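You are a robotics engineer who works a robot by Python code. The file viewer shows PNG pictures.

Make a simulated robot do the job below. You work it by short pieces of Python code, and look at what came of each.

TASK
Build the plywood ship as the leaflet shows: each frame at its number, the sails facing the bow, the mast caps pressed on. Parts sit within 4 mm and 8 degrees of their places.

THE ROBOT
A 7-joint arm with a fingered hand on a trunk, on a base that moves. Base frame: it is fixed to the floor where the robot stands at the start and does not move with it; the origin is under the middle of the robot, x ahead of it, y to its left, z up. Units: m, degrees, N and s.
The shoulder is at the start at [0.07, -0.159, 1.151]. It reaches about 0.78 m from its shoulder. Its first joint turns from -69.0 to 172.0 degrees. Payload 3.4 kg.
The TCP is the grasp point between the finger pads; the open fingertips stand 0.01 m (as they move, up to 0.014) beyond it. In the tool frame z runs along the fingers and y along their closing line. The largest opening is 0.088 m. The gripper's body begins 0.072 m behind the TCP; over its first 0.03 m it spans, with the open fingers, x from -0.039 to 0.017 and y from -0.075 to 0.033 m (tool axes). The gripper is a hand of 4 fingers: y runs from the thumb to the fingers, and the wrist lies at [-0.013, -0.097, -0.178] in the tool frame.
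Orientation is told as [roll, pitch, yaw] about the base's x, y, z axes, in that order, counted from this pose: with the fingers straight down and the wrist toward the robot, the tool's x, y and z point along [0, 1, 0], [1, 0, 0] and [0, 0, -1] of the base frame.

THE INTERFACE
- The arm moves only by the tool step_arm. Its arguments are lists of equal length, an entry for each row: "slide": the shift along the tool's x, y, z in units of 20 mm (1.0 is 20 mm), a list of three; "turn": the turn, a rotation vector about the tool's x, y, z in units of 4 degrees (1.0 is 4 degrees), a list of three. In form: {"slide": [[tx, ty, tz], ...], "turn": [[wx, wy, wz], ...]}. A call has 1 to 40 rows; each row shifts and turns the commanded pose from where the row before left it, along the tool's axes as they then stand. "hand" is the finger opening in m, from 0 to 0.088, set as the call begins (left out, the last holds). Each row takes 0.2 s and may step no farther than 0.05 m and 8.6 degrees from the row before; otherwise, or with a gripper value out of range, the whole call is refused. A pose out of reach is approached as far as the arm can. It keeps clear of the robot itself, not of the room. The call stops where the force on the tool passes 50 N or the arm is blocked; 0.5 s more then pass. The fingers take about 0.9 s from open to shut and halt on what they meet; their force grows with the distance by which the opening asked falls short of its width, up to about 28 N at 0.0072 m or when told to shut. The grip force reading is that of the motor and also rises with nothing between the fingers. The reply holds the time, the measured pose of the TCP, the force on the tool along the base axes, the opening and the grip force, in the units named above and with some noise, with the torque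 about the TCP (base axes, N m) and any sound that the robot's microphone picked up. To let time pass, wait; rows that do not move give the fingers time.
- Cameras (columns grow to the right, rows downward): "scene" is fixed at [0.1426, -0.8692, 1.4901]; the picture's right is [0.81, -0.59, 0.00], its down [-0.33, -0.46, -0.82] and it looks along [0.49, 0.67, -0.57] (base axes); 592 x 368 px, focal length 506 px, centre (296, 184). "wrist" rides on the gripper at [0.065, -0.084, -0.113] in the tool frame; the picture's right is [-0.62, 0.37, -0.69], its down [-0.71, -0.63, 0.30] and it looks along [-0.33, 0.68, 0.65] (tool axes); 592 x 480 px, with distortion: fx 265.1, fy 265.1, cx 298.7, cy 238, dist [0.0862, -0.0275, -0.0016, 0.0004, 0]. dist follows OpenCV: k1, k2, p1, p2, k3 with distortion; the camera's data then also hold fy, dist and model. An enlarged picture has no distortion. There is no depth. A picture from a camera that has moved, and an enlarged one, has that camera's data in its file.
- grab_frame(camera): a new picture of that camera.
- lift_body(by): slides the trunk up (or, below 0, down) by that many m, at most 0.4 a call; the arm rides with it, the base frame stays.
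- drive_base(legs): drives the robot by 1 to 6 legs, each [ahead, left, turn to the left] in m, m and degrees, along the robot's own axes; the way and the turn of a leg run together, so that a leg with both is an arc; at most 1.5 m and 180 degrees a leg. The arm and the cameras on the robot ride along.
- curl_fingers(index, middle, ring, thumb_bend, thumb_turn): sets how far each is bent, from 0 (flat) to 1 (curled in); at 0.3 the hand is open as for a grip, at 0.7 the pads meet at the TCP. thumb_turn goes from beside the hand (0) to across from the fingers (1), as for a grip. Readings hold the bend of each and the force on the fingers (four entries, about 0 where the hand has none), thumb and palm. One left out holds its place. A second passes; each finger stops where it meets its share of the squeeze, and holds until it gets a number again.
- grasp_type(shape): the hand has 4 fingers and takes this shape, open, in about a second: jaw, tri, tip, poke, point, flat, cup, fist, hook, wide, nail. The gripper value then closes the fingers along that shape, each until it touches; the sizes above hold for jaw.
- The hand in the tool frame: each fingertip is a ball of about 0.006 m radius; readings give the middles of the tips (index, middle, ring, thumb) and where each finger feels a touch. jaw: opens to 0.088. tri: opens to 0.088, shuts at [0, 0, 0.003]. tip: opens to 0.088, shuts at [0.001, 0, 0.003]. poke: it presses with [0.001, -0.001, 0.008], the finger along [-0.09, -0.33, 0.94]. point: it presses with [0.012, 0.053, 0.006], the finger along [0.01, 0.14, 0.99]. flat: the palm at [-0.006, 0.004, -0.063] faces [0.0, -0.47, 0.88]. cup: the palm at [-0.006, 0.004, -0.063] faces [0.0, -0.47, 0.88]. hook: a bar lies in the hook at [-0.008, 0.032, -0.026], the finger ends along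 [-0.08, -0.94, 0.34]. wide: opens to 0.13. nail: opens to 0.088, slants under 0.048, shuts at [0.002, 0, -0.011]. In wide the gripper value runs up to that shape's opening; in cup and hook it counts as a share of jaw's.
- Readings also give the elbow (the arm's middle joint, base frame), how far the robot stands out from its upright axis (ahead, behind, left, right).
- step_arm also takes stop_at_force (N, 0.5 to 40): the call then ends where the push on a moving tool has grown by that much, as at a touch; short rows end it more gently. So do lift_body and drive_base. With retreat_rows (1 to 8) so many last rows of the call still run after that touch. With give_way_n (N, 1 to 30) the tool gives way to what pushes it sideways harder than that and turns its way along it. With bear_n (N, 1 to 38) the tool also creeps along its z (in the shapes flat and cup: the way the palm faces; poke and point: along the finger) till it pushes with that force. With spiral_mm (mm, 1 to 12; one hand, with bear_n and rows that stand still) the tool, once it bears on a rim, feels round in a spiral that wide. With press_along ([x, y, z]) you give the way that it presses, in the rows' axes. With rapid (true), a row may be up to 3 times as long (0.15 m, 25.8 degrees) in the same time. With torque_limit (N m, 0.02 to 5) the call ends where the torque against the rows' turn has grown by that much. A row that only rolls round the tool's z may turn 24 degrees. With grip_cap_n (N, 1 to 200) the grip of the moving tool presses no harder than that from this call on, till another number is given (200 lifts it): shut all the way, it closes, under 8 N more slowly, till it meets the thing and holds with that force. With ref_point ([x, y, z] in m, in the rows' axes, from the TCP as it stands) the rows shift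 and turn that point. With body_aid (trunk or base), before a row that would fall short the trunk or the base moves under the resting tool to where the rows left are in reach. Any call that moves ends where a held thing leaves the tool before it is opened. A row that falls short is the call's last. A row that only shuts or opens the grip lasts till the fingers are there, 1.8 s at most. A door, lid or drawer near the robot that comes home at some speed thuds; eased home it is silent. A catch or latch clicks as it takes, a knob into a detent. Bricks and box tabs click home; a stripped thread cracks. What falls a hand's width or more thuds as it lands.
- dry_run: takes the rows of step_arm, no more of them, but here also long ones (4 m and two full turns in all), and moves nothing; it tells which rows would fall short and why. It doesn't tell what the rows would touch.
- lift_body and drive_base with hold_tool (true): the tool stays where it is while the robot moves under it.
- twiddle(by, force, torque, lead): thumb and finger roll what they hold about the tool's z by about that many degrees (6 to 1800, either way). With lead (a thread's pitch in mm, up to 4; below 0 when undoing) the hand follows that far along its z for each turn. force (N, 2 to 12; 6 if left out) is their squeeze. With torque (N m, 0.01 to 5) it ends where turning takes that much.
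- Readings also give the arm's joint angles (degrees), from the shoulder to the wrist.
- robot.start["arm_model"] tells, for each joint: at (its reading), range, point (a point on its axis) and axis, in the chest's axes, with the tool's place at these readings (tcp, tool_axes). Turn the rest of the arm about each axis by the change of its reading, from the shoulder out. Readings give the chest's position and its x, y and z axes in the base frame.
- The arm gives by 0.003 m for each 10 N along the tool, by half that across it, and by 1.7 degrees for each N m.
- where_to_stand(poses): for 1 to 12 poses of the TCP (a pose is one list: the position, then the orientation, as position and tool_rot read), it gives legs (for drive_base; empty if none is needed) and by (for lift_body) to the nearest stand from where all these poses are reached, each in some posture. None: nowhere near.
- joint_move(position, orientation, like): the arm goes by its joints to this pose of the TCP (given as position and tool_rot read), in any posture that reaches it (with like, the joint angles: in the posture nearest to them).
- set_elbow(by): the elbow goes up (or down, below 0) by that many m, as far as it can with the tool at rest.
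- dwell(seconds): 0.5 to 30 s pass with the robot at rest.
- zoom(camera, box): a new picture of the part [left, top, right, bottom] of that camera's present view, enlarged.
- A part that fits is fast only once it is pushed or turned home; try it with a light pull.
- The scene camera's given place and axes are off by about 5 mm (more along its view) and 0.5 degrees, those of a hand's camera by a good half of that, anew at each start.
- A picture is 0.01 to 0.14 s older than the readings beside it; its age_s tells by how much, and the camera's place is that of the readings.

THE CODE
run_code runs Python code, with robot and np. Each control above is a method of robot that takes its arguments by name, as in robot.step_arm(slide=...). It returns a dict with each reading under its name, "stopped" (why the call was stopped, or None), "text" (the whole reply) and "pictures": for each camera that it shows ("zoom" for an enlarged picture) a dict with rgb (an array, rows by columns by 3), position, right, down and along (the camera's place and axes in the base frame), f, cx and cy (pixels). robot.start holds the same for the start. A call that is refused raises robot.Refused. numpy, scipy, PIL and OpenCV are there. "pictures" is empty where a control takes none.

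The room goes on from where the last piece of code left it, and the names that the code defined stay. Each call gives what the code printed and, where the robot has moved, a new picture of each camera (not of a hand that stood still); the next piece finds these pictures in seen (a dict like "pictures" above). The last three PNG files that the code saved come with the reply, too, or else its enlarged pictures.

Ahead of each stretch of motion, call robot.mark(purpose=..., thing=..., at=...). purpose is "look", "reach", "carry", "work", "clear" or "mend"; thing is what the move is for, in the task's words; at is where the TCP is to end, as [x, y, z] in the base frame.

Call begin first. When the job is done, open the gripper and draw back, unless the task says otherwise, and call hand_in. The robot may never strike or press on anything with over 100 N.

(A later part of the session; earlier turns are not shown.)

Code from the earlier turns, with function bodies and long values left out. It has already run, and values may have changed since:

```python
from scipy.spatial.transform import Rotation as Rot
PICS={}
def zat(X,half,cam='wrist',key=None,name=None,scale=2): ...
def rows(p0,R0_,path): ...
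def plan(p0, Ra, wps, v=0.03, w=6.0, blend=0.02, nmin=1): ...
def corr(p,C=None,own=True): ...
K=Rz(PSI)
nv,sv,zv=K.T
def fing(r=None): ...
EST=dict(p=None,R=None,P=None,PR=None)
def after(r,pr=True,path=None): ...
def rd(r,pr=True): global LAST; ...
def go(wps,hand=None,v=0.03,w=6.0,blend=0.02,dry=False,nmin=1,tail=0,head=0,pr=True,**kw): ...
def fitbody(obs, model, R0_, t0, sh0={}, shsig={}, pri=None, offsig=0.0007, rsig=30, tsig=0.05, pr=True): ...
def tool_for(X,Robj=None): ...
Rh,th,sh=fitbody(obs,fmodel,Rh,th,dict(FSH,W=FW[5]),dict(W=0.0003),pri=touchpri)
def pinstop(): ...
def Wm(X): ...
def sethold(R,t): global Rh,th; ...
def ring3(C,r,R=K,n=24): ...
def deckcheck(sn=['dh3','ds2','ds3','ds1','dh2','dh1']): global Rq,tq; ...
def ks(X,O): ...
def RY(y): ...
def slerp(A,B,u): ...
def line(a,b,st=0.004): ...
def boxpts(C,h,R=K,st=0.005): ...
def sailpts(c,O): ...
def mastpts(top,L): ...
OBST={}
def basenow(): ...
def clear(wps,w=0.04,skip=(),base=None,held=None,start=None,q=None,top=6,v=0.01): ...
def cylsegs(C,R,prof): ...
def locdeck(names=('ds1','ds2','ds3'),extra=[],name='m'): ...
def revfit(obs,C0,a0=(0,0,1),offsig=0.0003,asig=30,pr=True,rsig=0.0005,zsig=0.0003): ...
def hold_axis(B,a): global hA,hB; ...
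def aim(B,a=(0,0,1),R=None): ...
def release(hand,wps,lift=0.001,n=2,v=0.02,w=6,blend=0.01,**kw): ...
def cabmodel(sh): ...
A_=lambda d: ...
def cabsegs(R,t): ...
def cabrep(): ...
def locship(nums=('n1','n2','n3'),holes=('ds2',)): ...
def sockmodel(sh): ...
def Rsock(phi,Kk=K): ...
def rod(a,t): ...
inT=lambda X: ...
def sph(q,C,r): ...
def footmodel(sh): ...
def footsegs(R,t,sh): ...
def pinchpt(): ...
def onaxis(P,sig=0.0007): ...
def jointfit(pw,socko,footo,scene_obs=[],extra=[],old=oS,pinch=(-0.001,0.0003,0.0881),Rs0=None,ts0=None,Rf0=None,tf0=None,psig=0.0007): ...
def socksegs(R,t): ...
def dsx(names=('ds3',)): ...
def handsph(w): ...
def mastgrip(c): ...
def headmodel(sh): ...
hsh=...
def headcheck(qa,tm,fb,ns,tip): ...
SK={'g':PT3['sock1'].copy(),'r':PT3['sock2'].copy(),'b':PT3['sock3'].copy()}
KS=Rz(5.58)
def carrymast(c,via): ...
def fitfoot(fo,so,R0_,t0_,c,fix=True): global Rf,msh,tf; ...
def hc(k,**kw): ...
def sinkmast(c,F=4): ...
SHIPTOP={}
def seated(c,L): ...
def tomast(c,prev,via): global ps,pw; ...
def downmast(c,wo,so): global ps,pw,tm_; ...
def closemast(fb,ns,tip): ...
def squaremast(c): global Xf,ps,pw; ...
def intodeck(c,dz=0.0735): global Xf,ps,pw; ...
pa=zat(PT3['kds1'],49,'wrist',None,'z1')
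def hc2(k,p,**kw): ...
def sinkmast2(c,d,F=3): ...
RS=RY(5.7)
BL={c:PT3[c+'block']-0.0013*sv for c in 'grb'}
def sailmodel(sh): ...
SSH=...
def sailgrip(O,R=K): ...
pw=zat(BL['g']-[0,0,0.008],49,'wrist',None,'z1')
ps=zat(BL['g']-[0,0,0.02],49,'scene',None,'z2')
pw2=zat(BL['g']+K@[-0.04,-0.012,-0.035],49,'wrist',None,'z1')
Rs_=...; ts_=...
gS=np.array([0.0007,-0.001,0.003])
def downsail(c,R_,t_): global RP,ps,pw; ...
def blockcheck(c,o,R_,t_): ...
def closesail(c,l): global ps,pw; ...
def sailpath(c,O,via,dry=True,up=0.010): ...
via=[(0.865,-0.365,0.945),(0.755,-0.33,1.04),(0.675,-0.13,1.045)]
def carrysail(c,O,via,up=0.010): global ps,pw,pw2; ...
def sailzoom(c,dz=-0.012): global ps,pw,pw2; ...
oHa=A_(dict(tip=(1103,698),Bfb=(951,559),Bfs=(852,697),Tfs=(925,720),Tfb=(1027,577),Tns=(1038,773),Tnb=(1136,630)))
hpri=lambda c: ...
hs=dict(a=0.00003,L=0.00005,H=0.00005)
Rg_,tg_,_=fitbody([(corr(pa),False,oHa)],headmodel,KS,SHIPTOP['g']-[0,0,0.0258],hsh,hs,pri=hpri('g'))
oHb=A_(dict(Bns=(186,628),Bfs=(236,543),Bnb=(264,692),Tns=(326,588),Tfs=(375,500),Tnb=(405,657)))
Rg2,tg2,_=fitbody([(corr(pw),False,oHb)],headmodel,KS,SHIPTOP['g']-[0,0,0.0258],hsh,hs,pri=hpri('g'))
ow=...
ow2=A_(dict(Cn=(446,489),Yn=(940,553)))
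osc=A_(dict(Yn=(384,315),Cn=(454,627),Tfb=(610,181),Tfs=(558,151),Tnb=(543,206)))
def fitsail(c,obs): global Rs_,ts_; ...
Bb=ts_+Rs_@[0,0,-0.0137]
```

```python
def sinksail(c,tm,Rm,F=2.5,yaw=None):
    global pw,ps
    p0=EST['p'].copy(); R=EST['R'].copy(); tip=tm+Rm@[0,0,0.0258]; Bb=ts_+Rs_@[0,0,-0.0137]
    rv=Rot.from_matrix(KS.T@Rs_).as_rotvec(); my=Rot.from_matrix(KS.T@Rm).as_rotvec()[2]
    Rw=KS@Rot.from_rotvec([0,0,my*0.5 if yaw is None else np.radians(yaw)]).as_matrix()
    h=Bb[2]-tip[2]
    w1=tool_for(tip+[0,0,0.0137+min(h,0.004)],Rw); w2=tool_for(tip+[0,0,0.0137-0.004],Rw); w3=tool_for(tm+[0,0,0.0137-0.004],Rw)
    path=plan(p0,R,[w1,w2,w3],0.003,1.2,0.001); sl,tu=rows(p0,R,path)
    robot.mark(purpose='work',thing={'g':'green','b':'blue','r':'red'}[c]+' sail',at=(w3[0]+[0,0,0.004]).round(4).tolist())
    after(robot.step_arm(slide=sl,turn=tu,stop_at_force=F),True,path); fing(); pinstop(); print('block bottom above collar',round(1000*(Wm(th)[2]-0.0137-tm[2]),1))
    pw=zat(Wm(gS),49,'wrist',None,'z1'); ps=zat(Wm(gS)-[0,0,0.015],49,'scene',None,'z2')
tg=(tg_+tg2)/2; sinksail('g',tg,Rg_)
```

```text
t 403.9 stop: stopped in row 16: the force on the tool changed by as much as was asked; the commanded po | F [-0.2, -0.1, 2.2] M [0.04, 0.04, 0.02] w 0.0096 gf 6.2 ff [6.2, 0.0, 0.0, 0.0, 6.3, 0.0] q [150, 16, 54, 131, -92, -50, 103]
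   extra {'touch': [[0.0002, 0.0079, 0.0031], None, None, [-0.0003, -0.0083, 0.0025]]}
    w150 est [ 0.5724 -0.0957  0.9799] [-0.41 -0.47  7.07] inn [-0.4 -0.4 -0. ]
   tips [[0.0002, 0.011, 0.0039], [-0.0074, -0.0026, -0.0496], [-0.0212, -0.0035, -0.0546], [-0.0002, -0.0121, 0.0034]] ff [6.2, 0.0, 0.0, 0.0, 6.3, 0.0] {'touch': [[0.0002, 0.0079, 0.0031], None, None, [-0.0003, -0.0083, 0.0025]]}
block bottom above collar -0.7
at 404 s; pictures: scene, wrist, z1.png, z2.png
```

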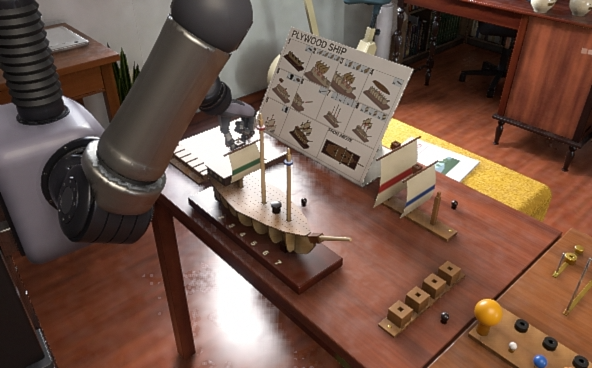

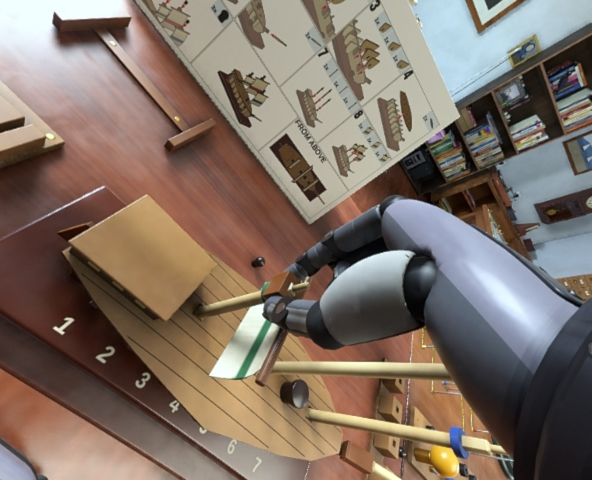

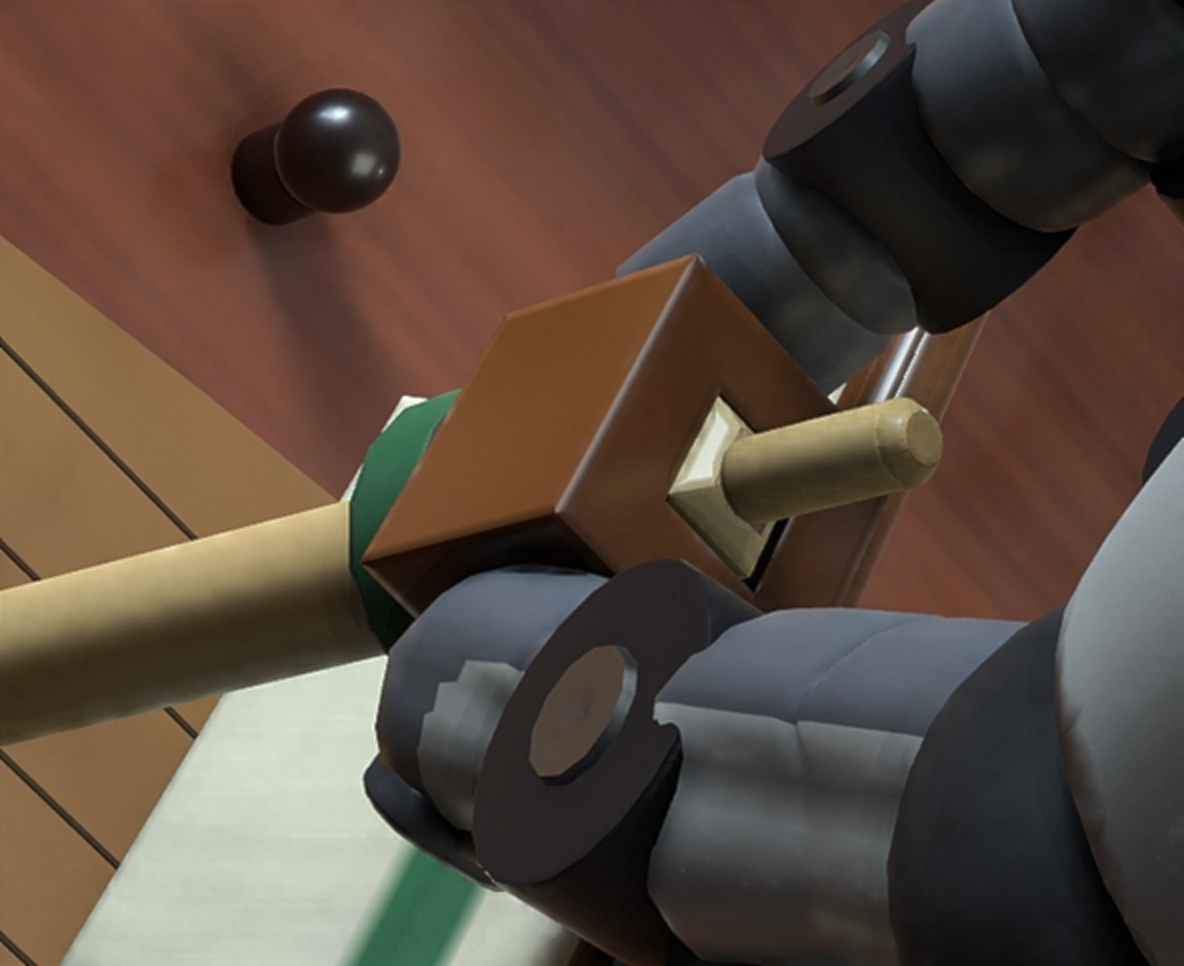

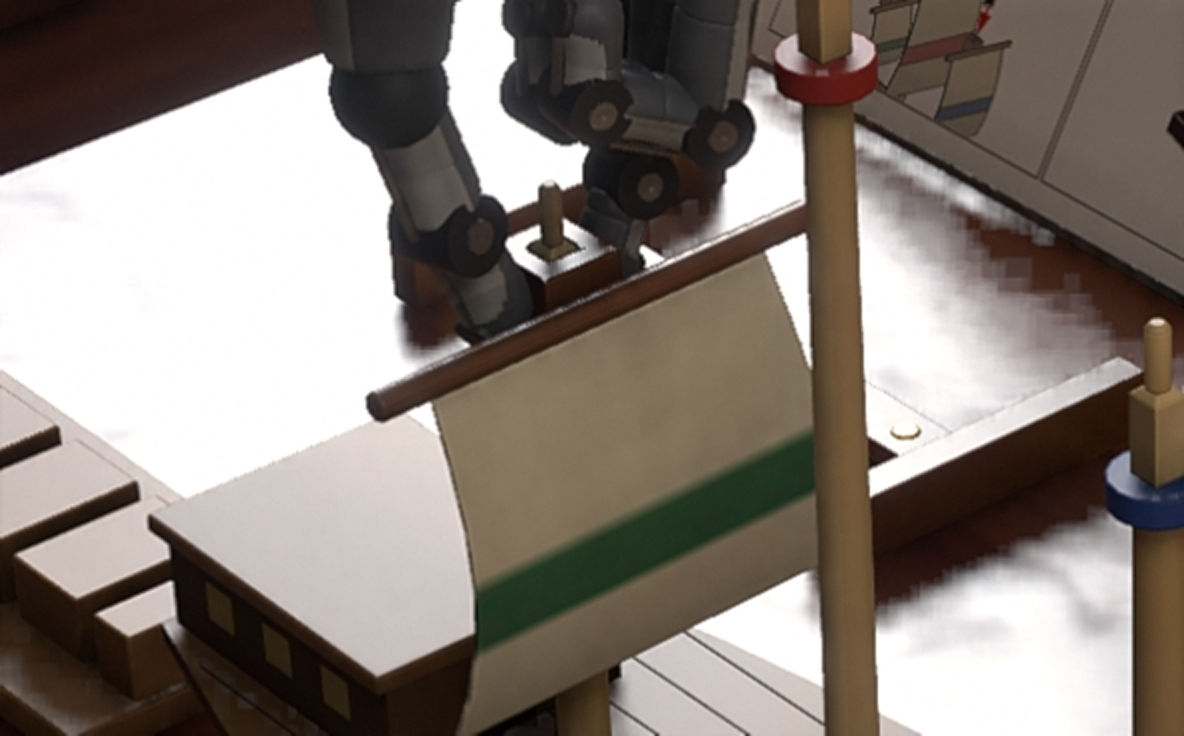

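```python
OBST['gsail']=sailpts('g',tg+[0,0,0.0137]); HEADS={'g':tg.copy()}
zat(SHIPTOP['r']-[0,0,0.012],49,'scene','s_topr'); zat(SHIPTOP['b']-[0,0,0.012],49,'scene','s_topb'); PICS['w150_pw']=pw
RT=K@Rot.from_rotvec([np.radians(3),0,0]).as_matrix()@K.T@RS
def tosail(c,prev,via,dry=True):
    global pw,ps,pw2
    p0=EST['p'].copy(); R=EST['R'].copy(); pg=BL[c]+[0,0.0006,-0.0062]-RT@gS
    wr=[(p0+[0,0,0.036],R)]; wps=[(np.array(v_),RS) for v_ in via]+[(pg+[-0.008,0.003,0.05],RT),(pg+[0,0,0.033],RT)]
    clear(wr+wps,0.028,skip=['table'],top=9)
    if dry: go(wr+wps,dry=True); return
    nm={'g':'green','b':'blue','r':'red'}
    robot.mark(purpose='clear',thing=nm[prev]+' sail',at=wr[0][0].round(4).tolist()); release(0.028,wr,lift=0.0007,n=2,v=0.014); pinstop()
    zat(SHIPTOP[prev]-[0,0,0.012],49,'wrist','w_done'+prev); zat(SHIPTOP[prev]-[0,0,0.012],49,'scene','s_done'+prev); zat(np.array([0.7163,-0.1279,0.79]),49,'wrist','w_cap1'+prev)
    robot.mark(purpose='reach',thing=nm[c]+' sail',at=pg.round(4).tolist()); go(wps,v=0.035,w=7); fing(); pinstop(); print(LAST['elbow'],LAST['chest position'])
    X=BL[c]; pw=zat(X-[0,0,0.008],49,'wrist',None,'z1'); pw2=zat(X+K@[-SSH[c]['yl'],-0.012,-SSH[c]['ch']*0.4],70,'wrist',None,'z2'); ps=zat(X+[0,0,-SSH[c]['ch']*0.45],{'g':55,'b':65,'r':80}[c],'scene',None,'z3')
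tosail('r','g',[(0.665,-0.095,1.045),(0.77,-0.19,1.04)])
```

```text
ik err 0.0 margin 14 q [108.  20.  61.  52. -75. -49.  27.] | gsail 3 (thumb 0.00), shipg 9 (ind 0.00), rsail 23 (ind 0.98), shipr 32 (body 0.00), rpost 37 (ind 0.98), bsail 72 (thumb 0.98), cabin 78 (ind 0.00), bpost 87 (thumb 0.98), hull 96 (ind 0.00)
17 every row is in reach
at 404 s; pictures: scene, wrist, 1159_zoom.png, 1160_zoom.png
```

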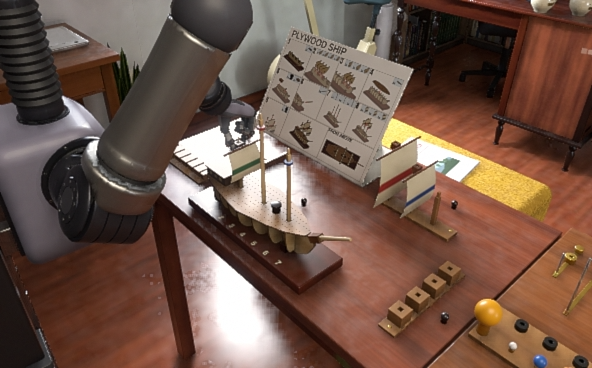

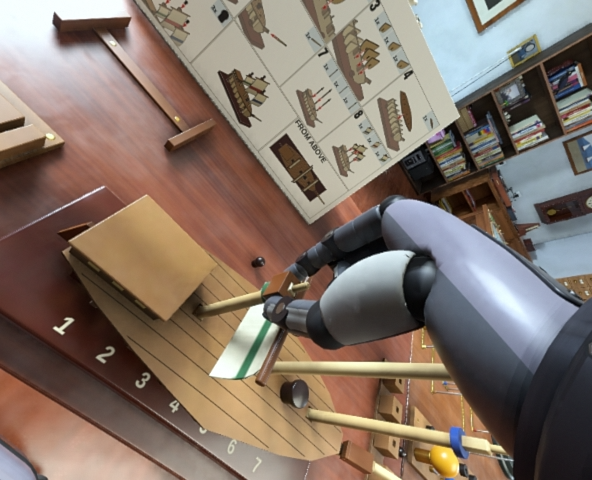

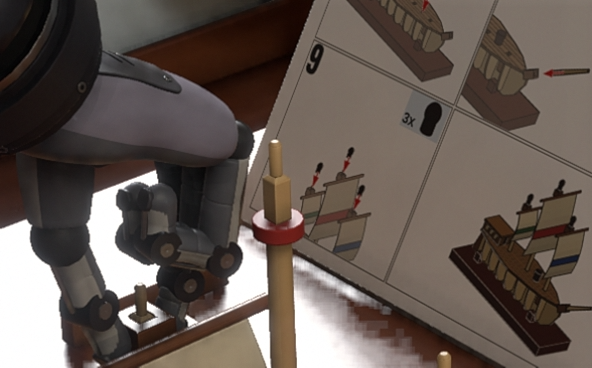

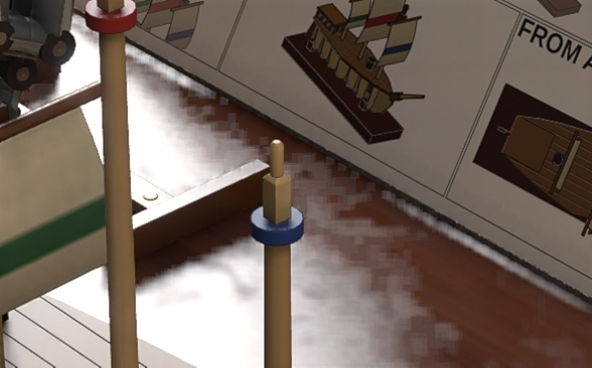

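```python
tosail('r','g',[(0.665,-0.095,1.045),(0.77,-0.19,1.04)],dry=False)
```

```text
ik err 0.0 margin 14 q [108.  20.  61.  52. -75. -49.  27.] | gsail 3 (thumb 0.00), shipg 9 (ind 0.00), rsail 23 (ind 0.98), shipr 32 (body 0.00), rpost 37 (ind 0.98), bsail 72 (thumb 0.98), cabin 78 (ind 0.00), bpost 87 (thumb 0.98), hull 96 (ind 0.00)
t 407.2 stop:  | F [0.0, 0.1, 0.5] M [-0.01, -0.01, 0.03] w 0.0257 gf 0.1 ff [0.0, 0.0, 0.1, 0.0, 0.1, 0.1] q [154, 18, 57, 128, -84, -52, 94]
    w151 est [ 0.5726 -0.096   1.0158] [-0.5  -0.42  7.1 ] inn [ 0.5 -0.8 -0.2]
t 411.4 stop:  | F [0.3, -0.2, -0.1] M [0.0, 0.01, 0.01] w 0.0258 gf 0.0 ff [0.0, 0.1, 0.1, 0.0, 0.0, 0.0] q [112, 19, 54, 53, -69, -46, 26]
    w152 est [ 0.8852 -0.2352  0.9705] [3.05 0.07 5.78] inn [-0.8  0.3  1.5]
   tips [[-0.0003, 0.0194, 0.0038], [-0.007, -0.002, -0.0407], [-0.0209, -0.0059, -0.0474], [-0.0001, -0.0213, 0.0028]] ff [0.0, 0.1, 0.1, 0.0, 0.0, 0.0] {}
[0.5149, -0.3684, 1.1752] [0.1898, -0.1383, 1.091]
at 411 s; pictures: scene, wrist, z1.png, z2.png, z3.png
```

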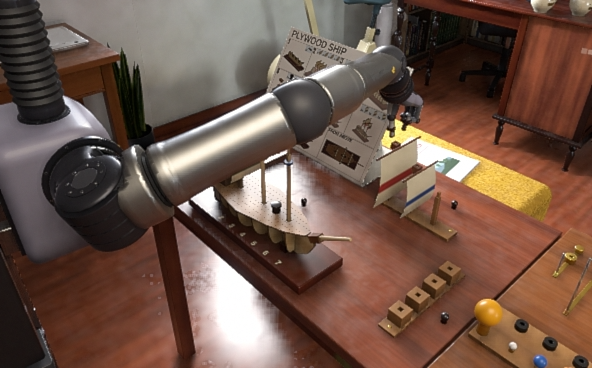

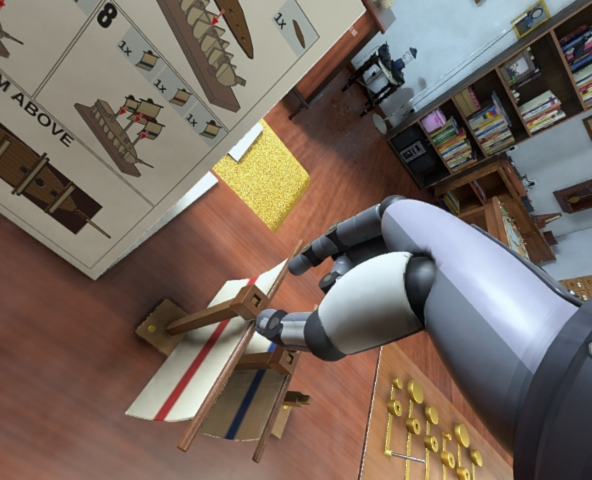

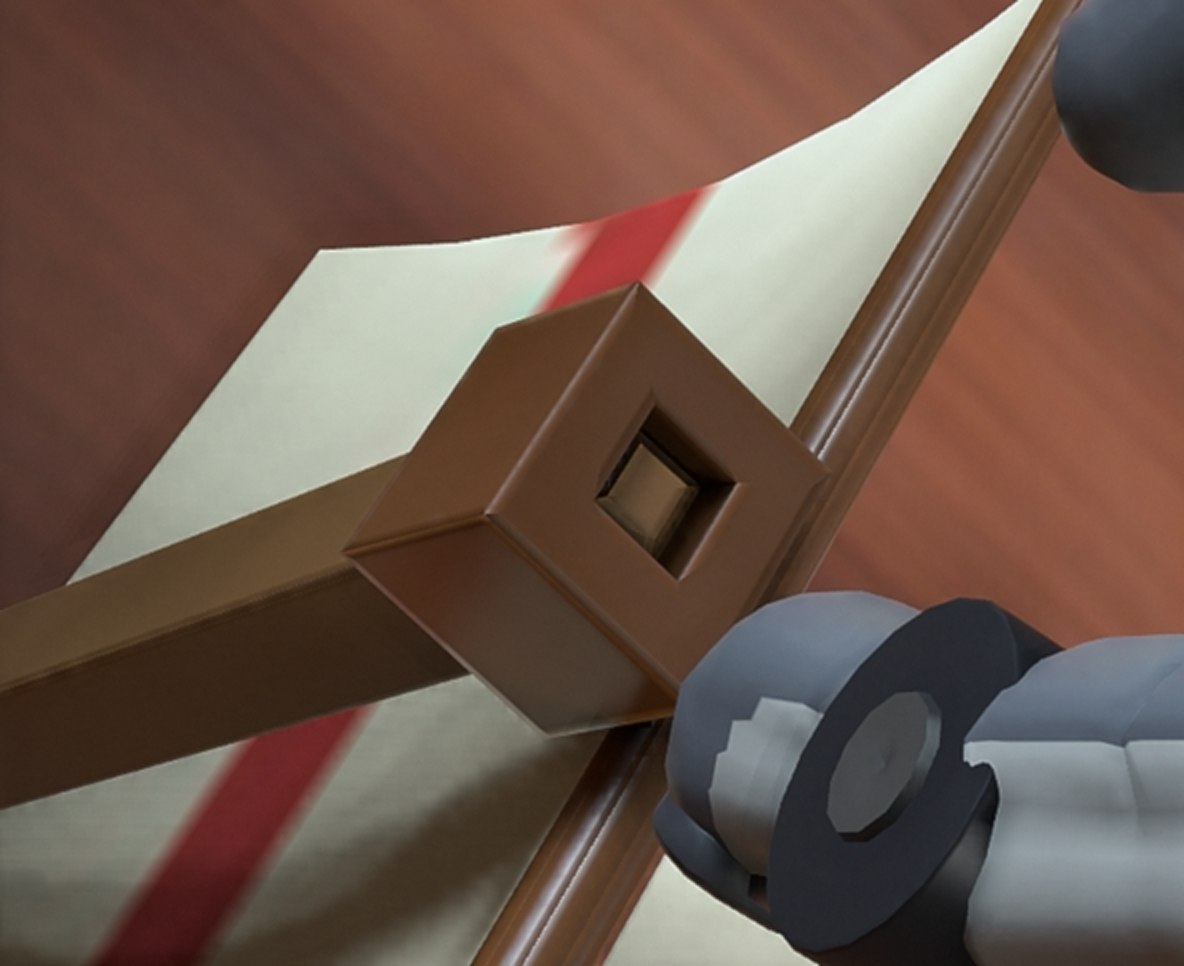

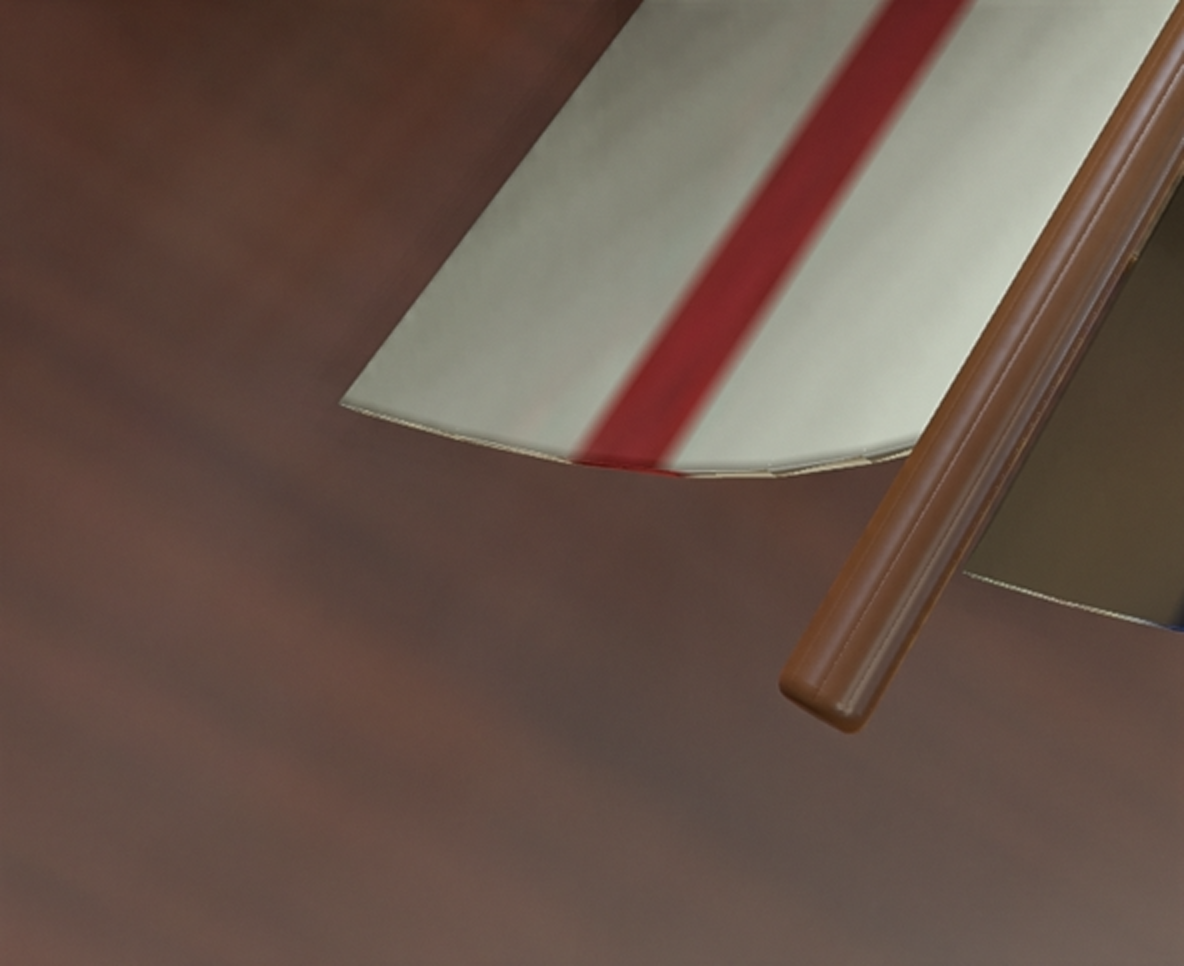

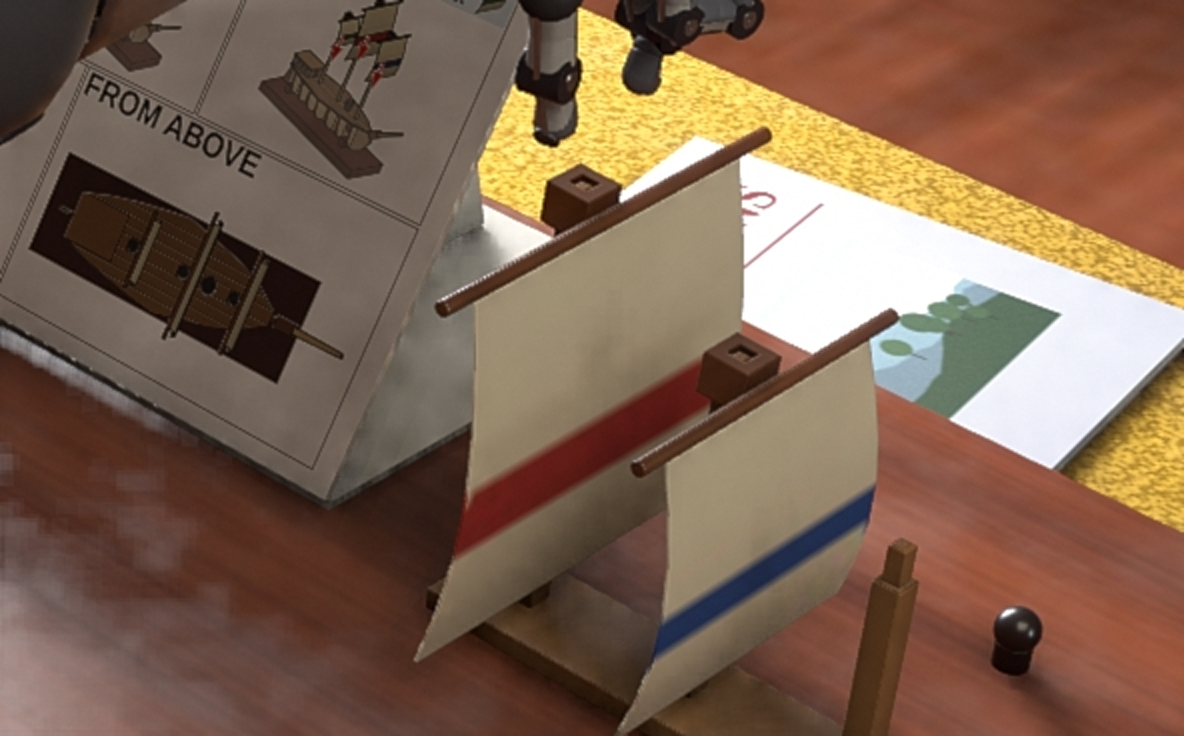

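```python
ow=A_(dict(Tfs=(639,281),Tns=(487,515),Tfb=(831,472),Bfs=(496,329),Bns=(341,551),Bnb=(550,737),Hfs=(654,403),Hns=(595,498),Hnb=(677,580),Hfb=(735,483),Cf=(319,249)))
ow2=A_(dict(Cn=(340,403),Yn=(821,708)))
osc=A_(dict(Tns=(547,182),Tfs=(581,163),Tfb=(621,186),Tnb=(586,206),Bns=(541,218),Yn=(443,309),Yf=(765,135),Cn=(415,661)))
sig=dict(a=0.00003,L=0.00005,yl=0.002,cw=0.008,cs=0.008,ch=0.008)
SSH['r'].update(cw=0.070,cs=0.018,ch=0.131)
Rs_,ts_,SSH['r']=fitbody([(corr(pw),False,ow),(corr(pw2),False,ow2),(corr(ps),True,osc)],sailmodel,K,BL['r'],SSH['r'],sig,offsig=0.001,pri=lambda R,t,sh:[(t[2]-0.9398)/0.001])
if np.linalg.norm(ts_-BL['r'])<0.003: downsail('r',Rs_,ts_)
```

```text
fit t [ 884.65 -234.17  939.06] sd [0.28 0.16 0.47] drot [ 3.13  0.27 -0.21] sd [0.36 0.1  0.08] off [ 0.3  0.  -0. ] {'a': np.float64(7.98), 'L': np.float64(13.69), 'yl': np.float64(75.55), 'cw': np.float64(69.88), 'cs': np.float64(17.71), 'ch': np.float64(134.28)} rms 0.65 max 1.6
t 413.0 stop:  | F [-0.6, 1.0, 0.5] M [0.02, 0.04, 0.01] w 0.0258 gf 0.0 ff [0.1, 0.1, 0.0, 0.1, 0.0, 0.0] q [108, 19, 54, 54, -72, -43, 28]
    w153 est [ 0.8861 -0.234   0.9352] [3.07 0.05 5.8 ] inn [ 1.   0.7 -1.5]
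   tips [[-0.0003, 0.0194, 0.0038], [-0.007, -0.002, -0.0407], [-0.0209, -0.0059, -0.0474], [-0.0001, -0.0213, 0.0028]] ff [0.1, 0.1, 0.0, 0.1, 0.0, 0.0] {}
at 413 s; pictures: scene, wrist, z1.png, z2.png
```

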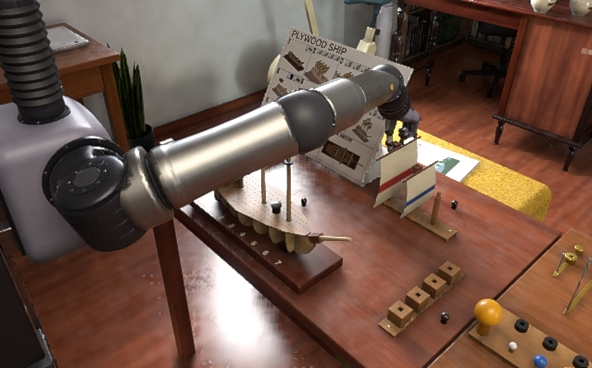

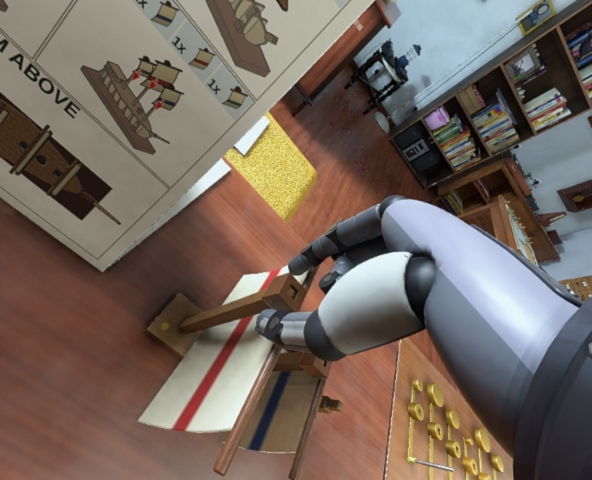

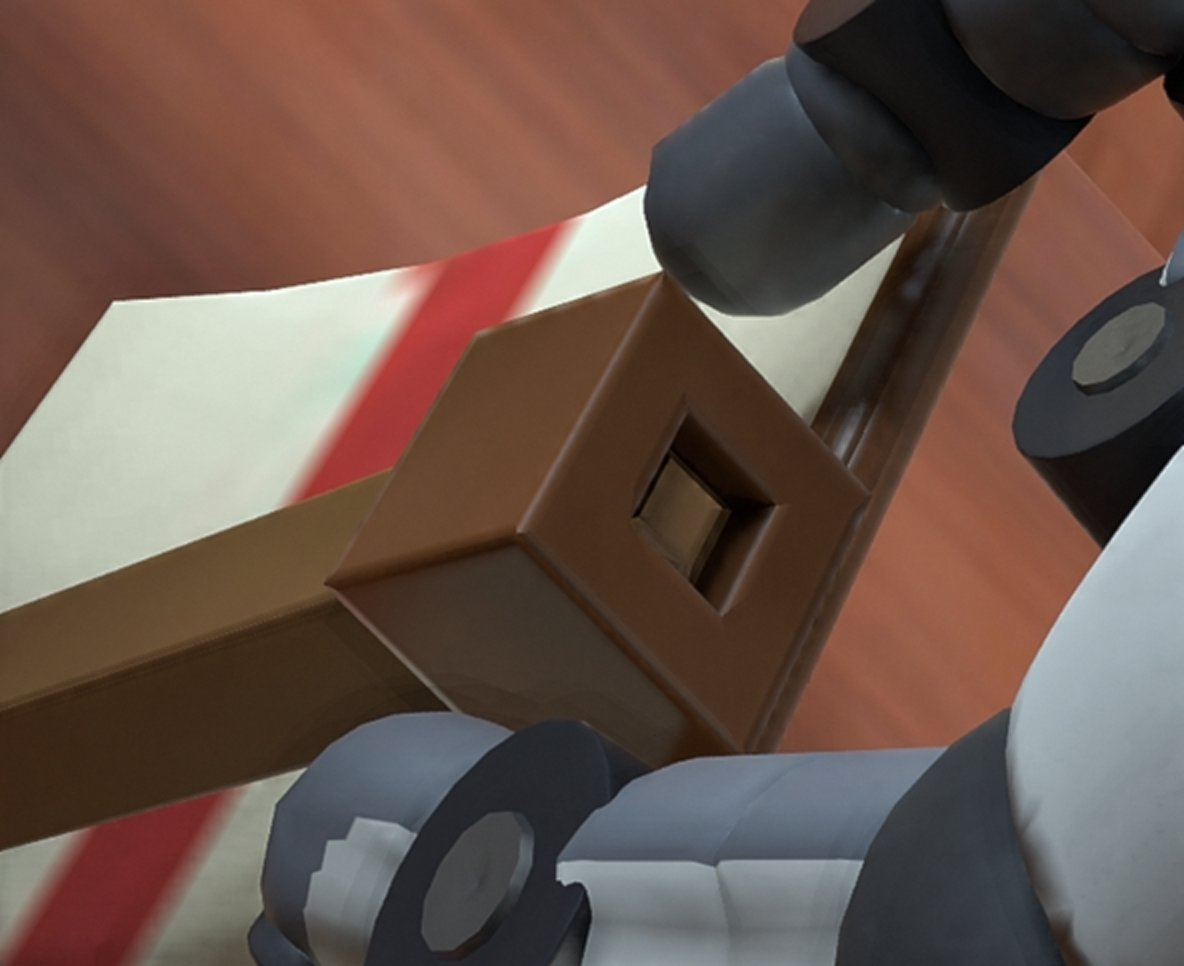

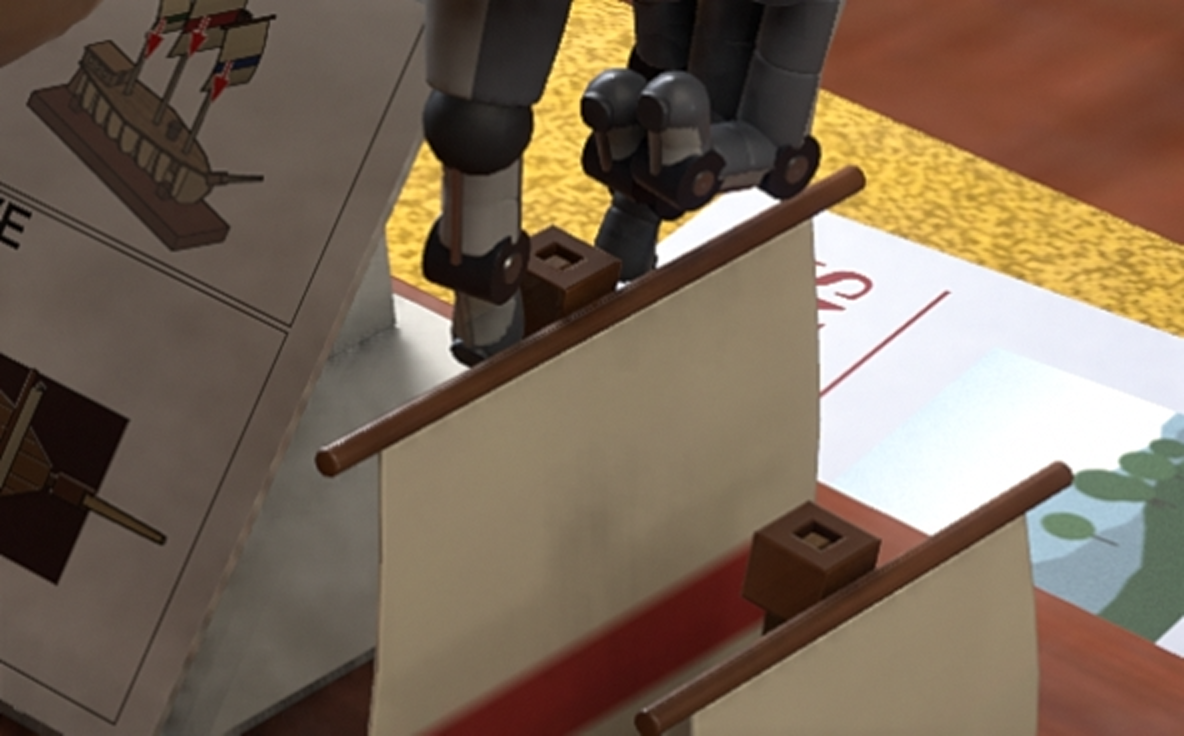

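```python
l=blockcheck('r',dict(Tfs=(664,272),Tns=(519,533),Tfb=(872,494),Bfs=(476,334),Bns=(324,584),Hfs=(688,410),Hns=(632,518),Hnb=(721,616),Hfb=(776,505),Cf=(113,301)),Rs_,ts_)
if np.linalg.norm(l-gS)<0.0045:
    d=EST['R']@((l-gS)*0.8); go([(EST['p']+d,None)],hand=0.0,grip_cap_n=7.5,tail=3); fing(); pinstop(); pw=zat(Wm(gS),49,'wrist',None,'z1')
    via=[(0.865,-0.238,0.99),(0.765,-0.19,1.085),(0.69,-0.167,1.105)]
    sailpath('r',ts_,via)
```

```text
fit t [ 884.29 -234.7   939.83] sd [0.34 0.2  0.44] drot [0.01 0.03 0.16] sd [0.14 0.09 0.21] off [-0. -0. -0.] {'a': np.float64(7.97), 'L': np.float64(13.7)} rms 0.57 max 1.2
block pinch pt in tool [ 0.08 -1.87  1.58]
t 414.5 stop:  | F [-0.1, -0.5, 0.5] M [0.04, 0.04, -0.01] w 0.0091 gf 7.3 ff [7.8, 0.1, 0.0, 0.1, 8.1, 0.1] q [108, 19, 54, 54, -72, -43, 28]
   extra {'mean force': [-0.13, 0.21, 0.01], 'touch': [[-0.0003, 0.0074, 0.0039], None, None, [-0.0001, -0.0092, 0.0025]]}
    w154 est [ 0.8853 -0.2342  0.9365] [3.05 0.07 5.84] inn [-0.4  1.5  0.7]
   tips [[-0.0002, 0.0114, 0.0036], [-0.007, -0.0028, -0.0441], [-0.021, -0.0062, -0.0518], [-0.0003, -0.0136, 0.0032]] ff [7.8, 0.1, 0.0, 0.1, 8.1, 0.1] {'touch': [[-0.0003, 0.0074, 0.0039], None, None, [-0.0001, -0.0092, 0.0025]]}
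ik err 0.0 margin 18 q [137.  45.  81. 126. -84. -81.  75.] | rpost 2 (held 0.26), shipr 12 (held 0.98), bsail 25 (held 0.12), bpost 33 (held 0.12), shipb 34 (held 0.79), gsail 72 (held 0.98), capstan 72 (held 0.98), hull 80 (held 0.98), shipg 86 (held 0.98)
17 every row is in reach
at 414 s; pictures: scene, wrist, z1.png
```

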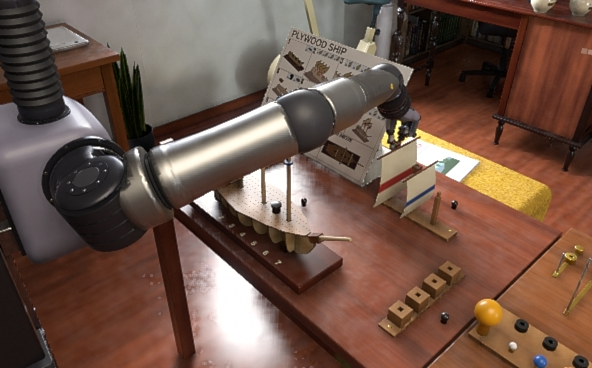

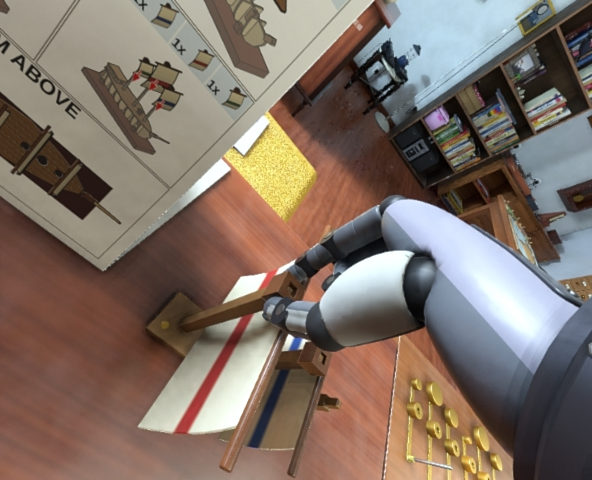

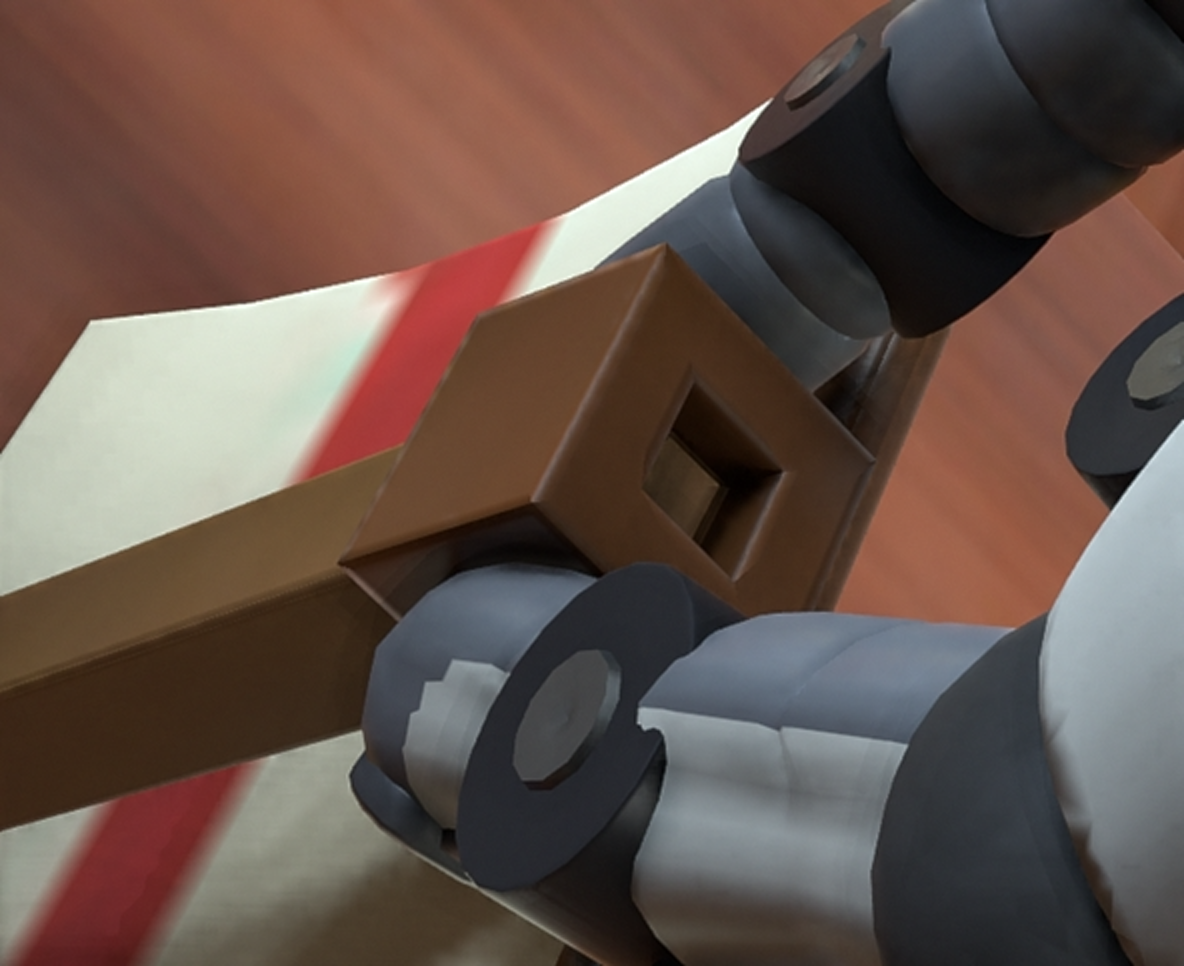

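```python
via=[(0.870,-0.240,0.99),(0.805,-0.238,1.06),(0.735,-0.175,1.10),(0.68,-0.168,1.105)]
p0=EST['p'].copy(); R=EST['R'].copy(); H=(sailpts('r',ts_)-p0)@R; ph=SHIPTOP['r']+[0,0,0.0205]
clear([(np.array(v_),RS) for v_ in via]+[(ph+0.035*nv-0.006*sv+[0,0,0.008],RS),(ph,RS)],0.016,held=H[::3],skip=['table','rsail'],top=9,start=(p0+[0,0,0.028],R))
```

```text
ik err 0.0 margin 18 q [137.  45.  81. 126. -84. -81.  75.] | shipr 11 (held 0.98), rpost 14 (held 0.00), bsail 21 (held 0.07), bpost 30 (held 0.07), shipb 34 (held 0.80), capstan 71 (held 0.98), gsail 72 (held 0.98), hull 79 (held 0.98), shipg 86 (held 0.98)
at 414 s; pictures: none, as the robot has not moved
```

```python
carrysail('r',ts_,via)
```

```text
t 416.6 stop:  | F [-0.6, -0.3, 0.9] M [-0.03, -0.01, 0.02] w 0.0092 gf 7.7 ff [8.3, 0.0, 0.0, 0.0, 8.3, 0.0] q [110, 18, 54, 53, -70, -45, 26]
   extra {'touch': [[0.0008, 0.0076, 0.0039], None, None, [-0.0003, -0.009, 0.0034]]}
    w155 est [ 0.8857 -0.2341  0.9565] [3.06 0.08 5.85] inn [ 1.2  0.3 -0.2]
t 421.4 stop:  | F [0.0, 0.5, -0.3] M [0.02, 0.03, 0.02] w 0.0083 gf 7.8 ff [7.8, 0.1, 0.0, 0.0, 7.9, 0.0] q [155, 40, 62, 126, -77, -68, 74]
   extra {'touch': [[0.0013, 0.0067, 0.0034], None, None, [0.0011, -0.0084, 0.0042]]}
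    w156 est [ 0.5807 -0.1714  1.0956] [ 0.13 -0.28  5.46] inn [ 0.2 -0.1 -2. ]
   tips [[0.0016, 0.01, 0.0046], [-0.007, -0.002, -0.0494], [-0.0218, -0.0031, -0.0546], [-0.0003, -0.0136, 0.0032]] ff [7.8, 0.1, 0.0, 0.0, 7.9, 0.0] {'touch': [[0.0013, 0.0067, 0.0034], None, None, [0.0011, -0.0084, 0.0042]]}
[0.3616, -0.4599, 1.2939] [0.1868, -0.1393, 1.0904]
at 421 s; pictures: scene, wrist, z1.png, z2.png, z3.png
```

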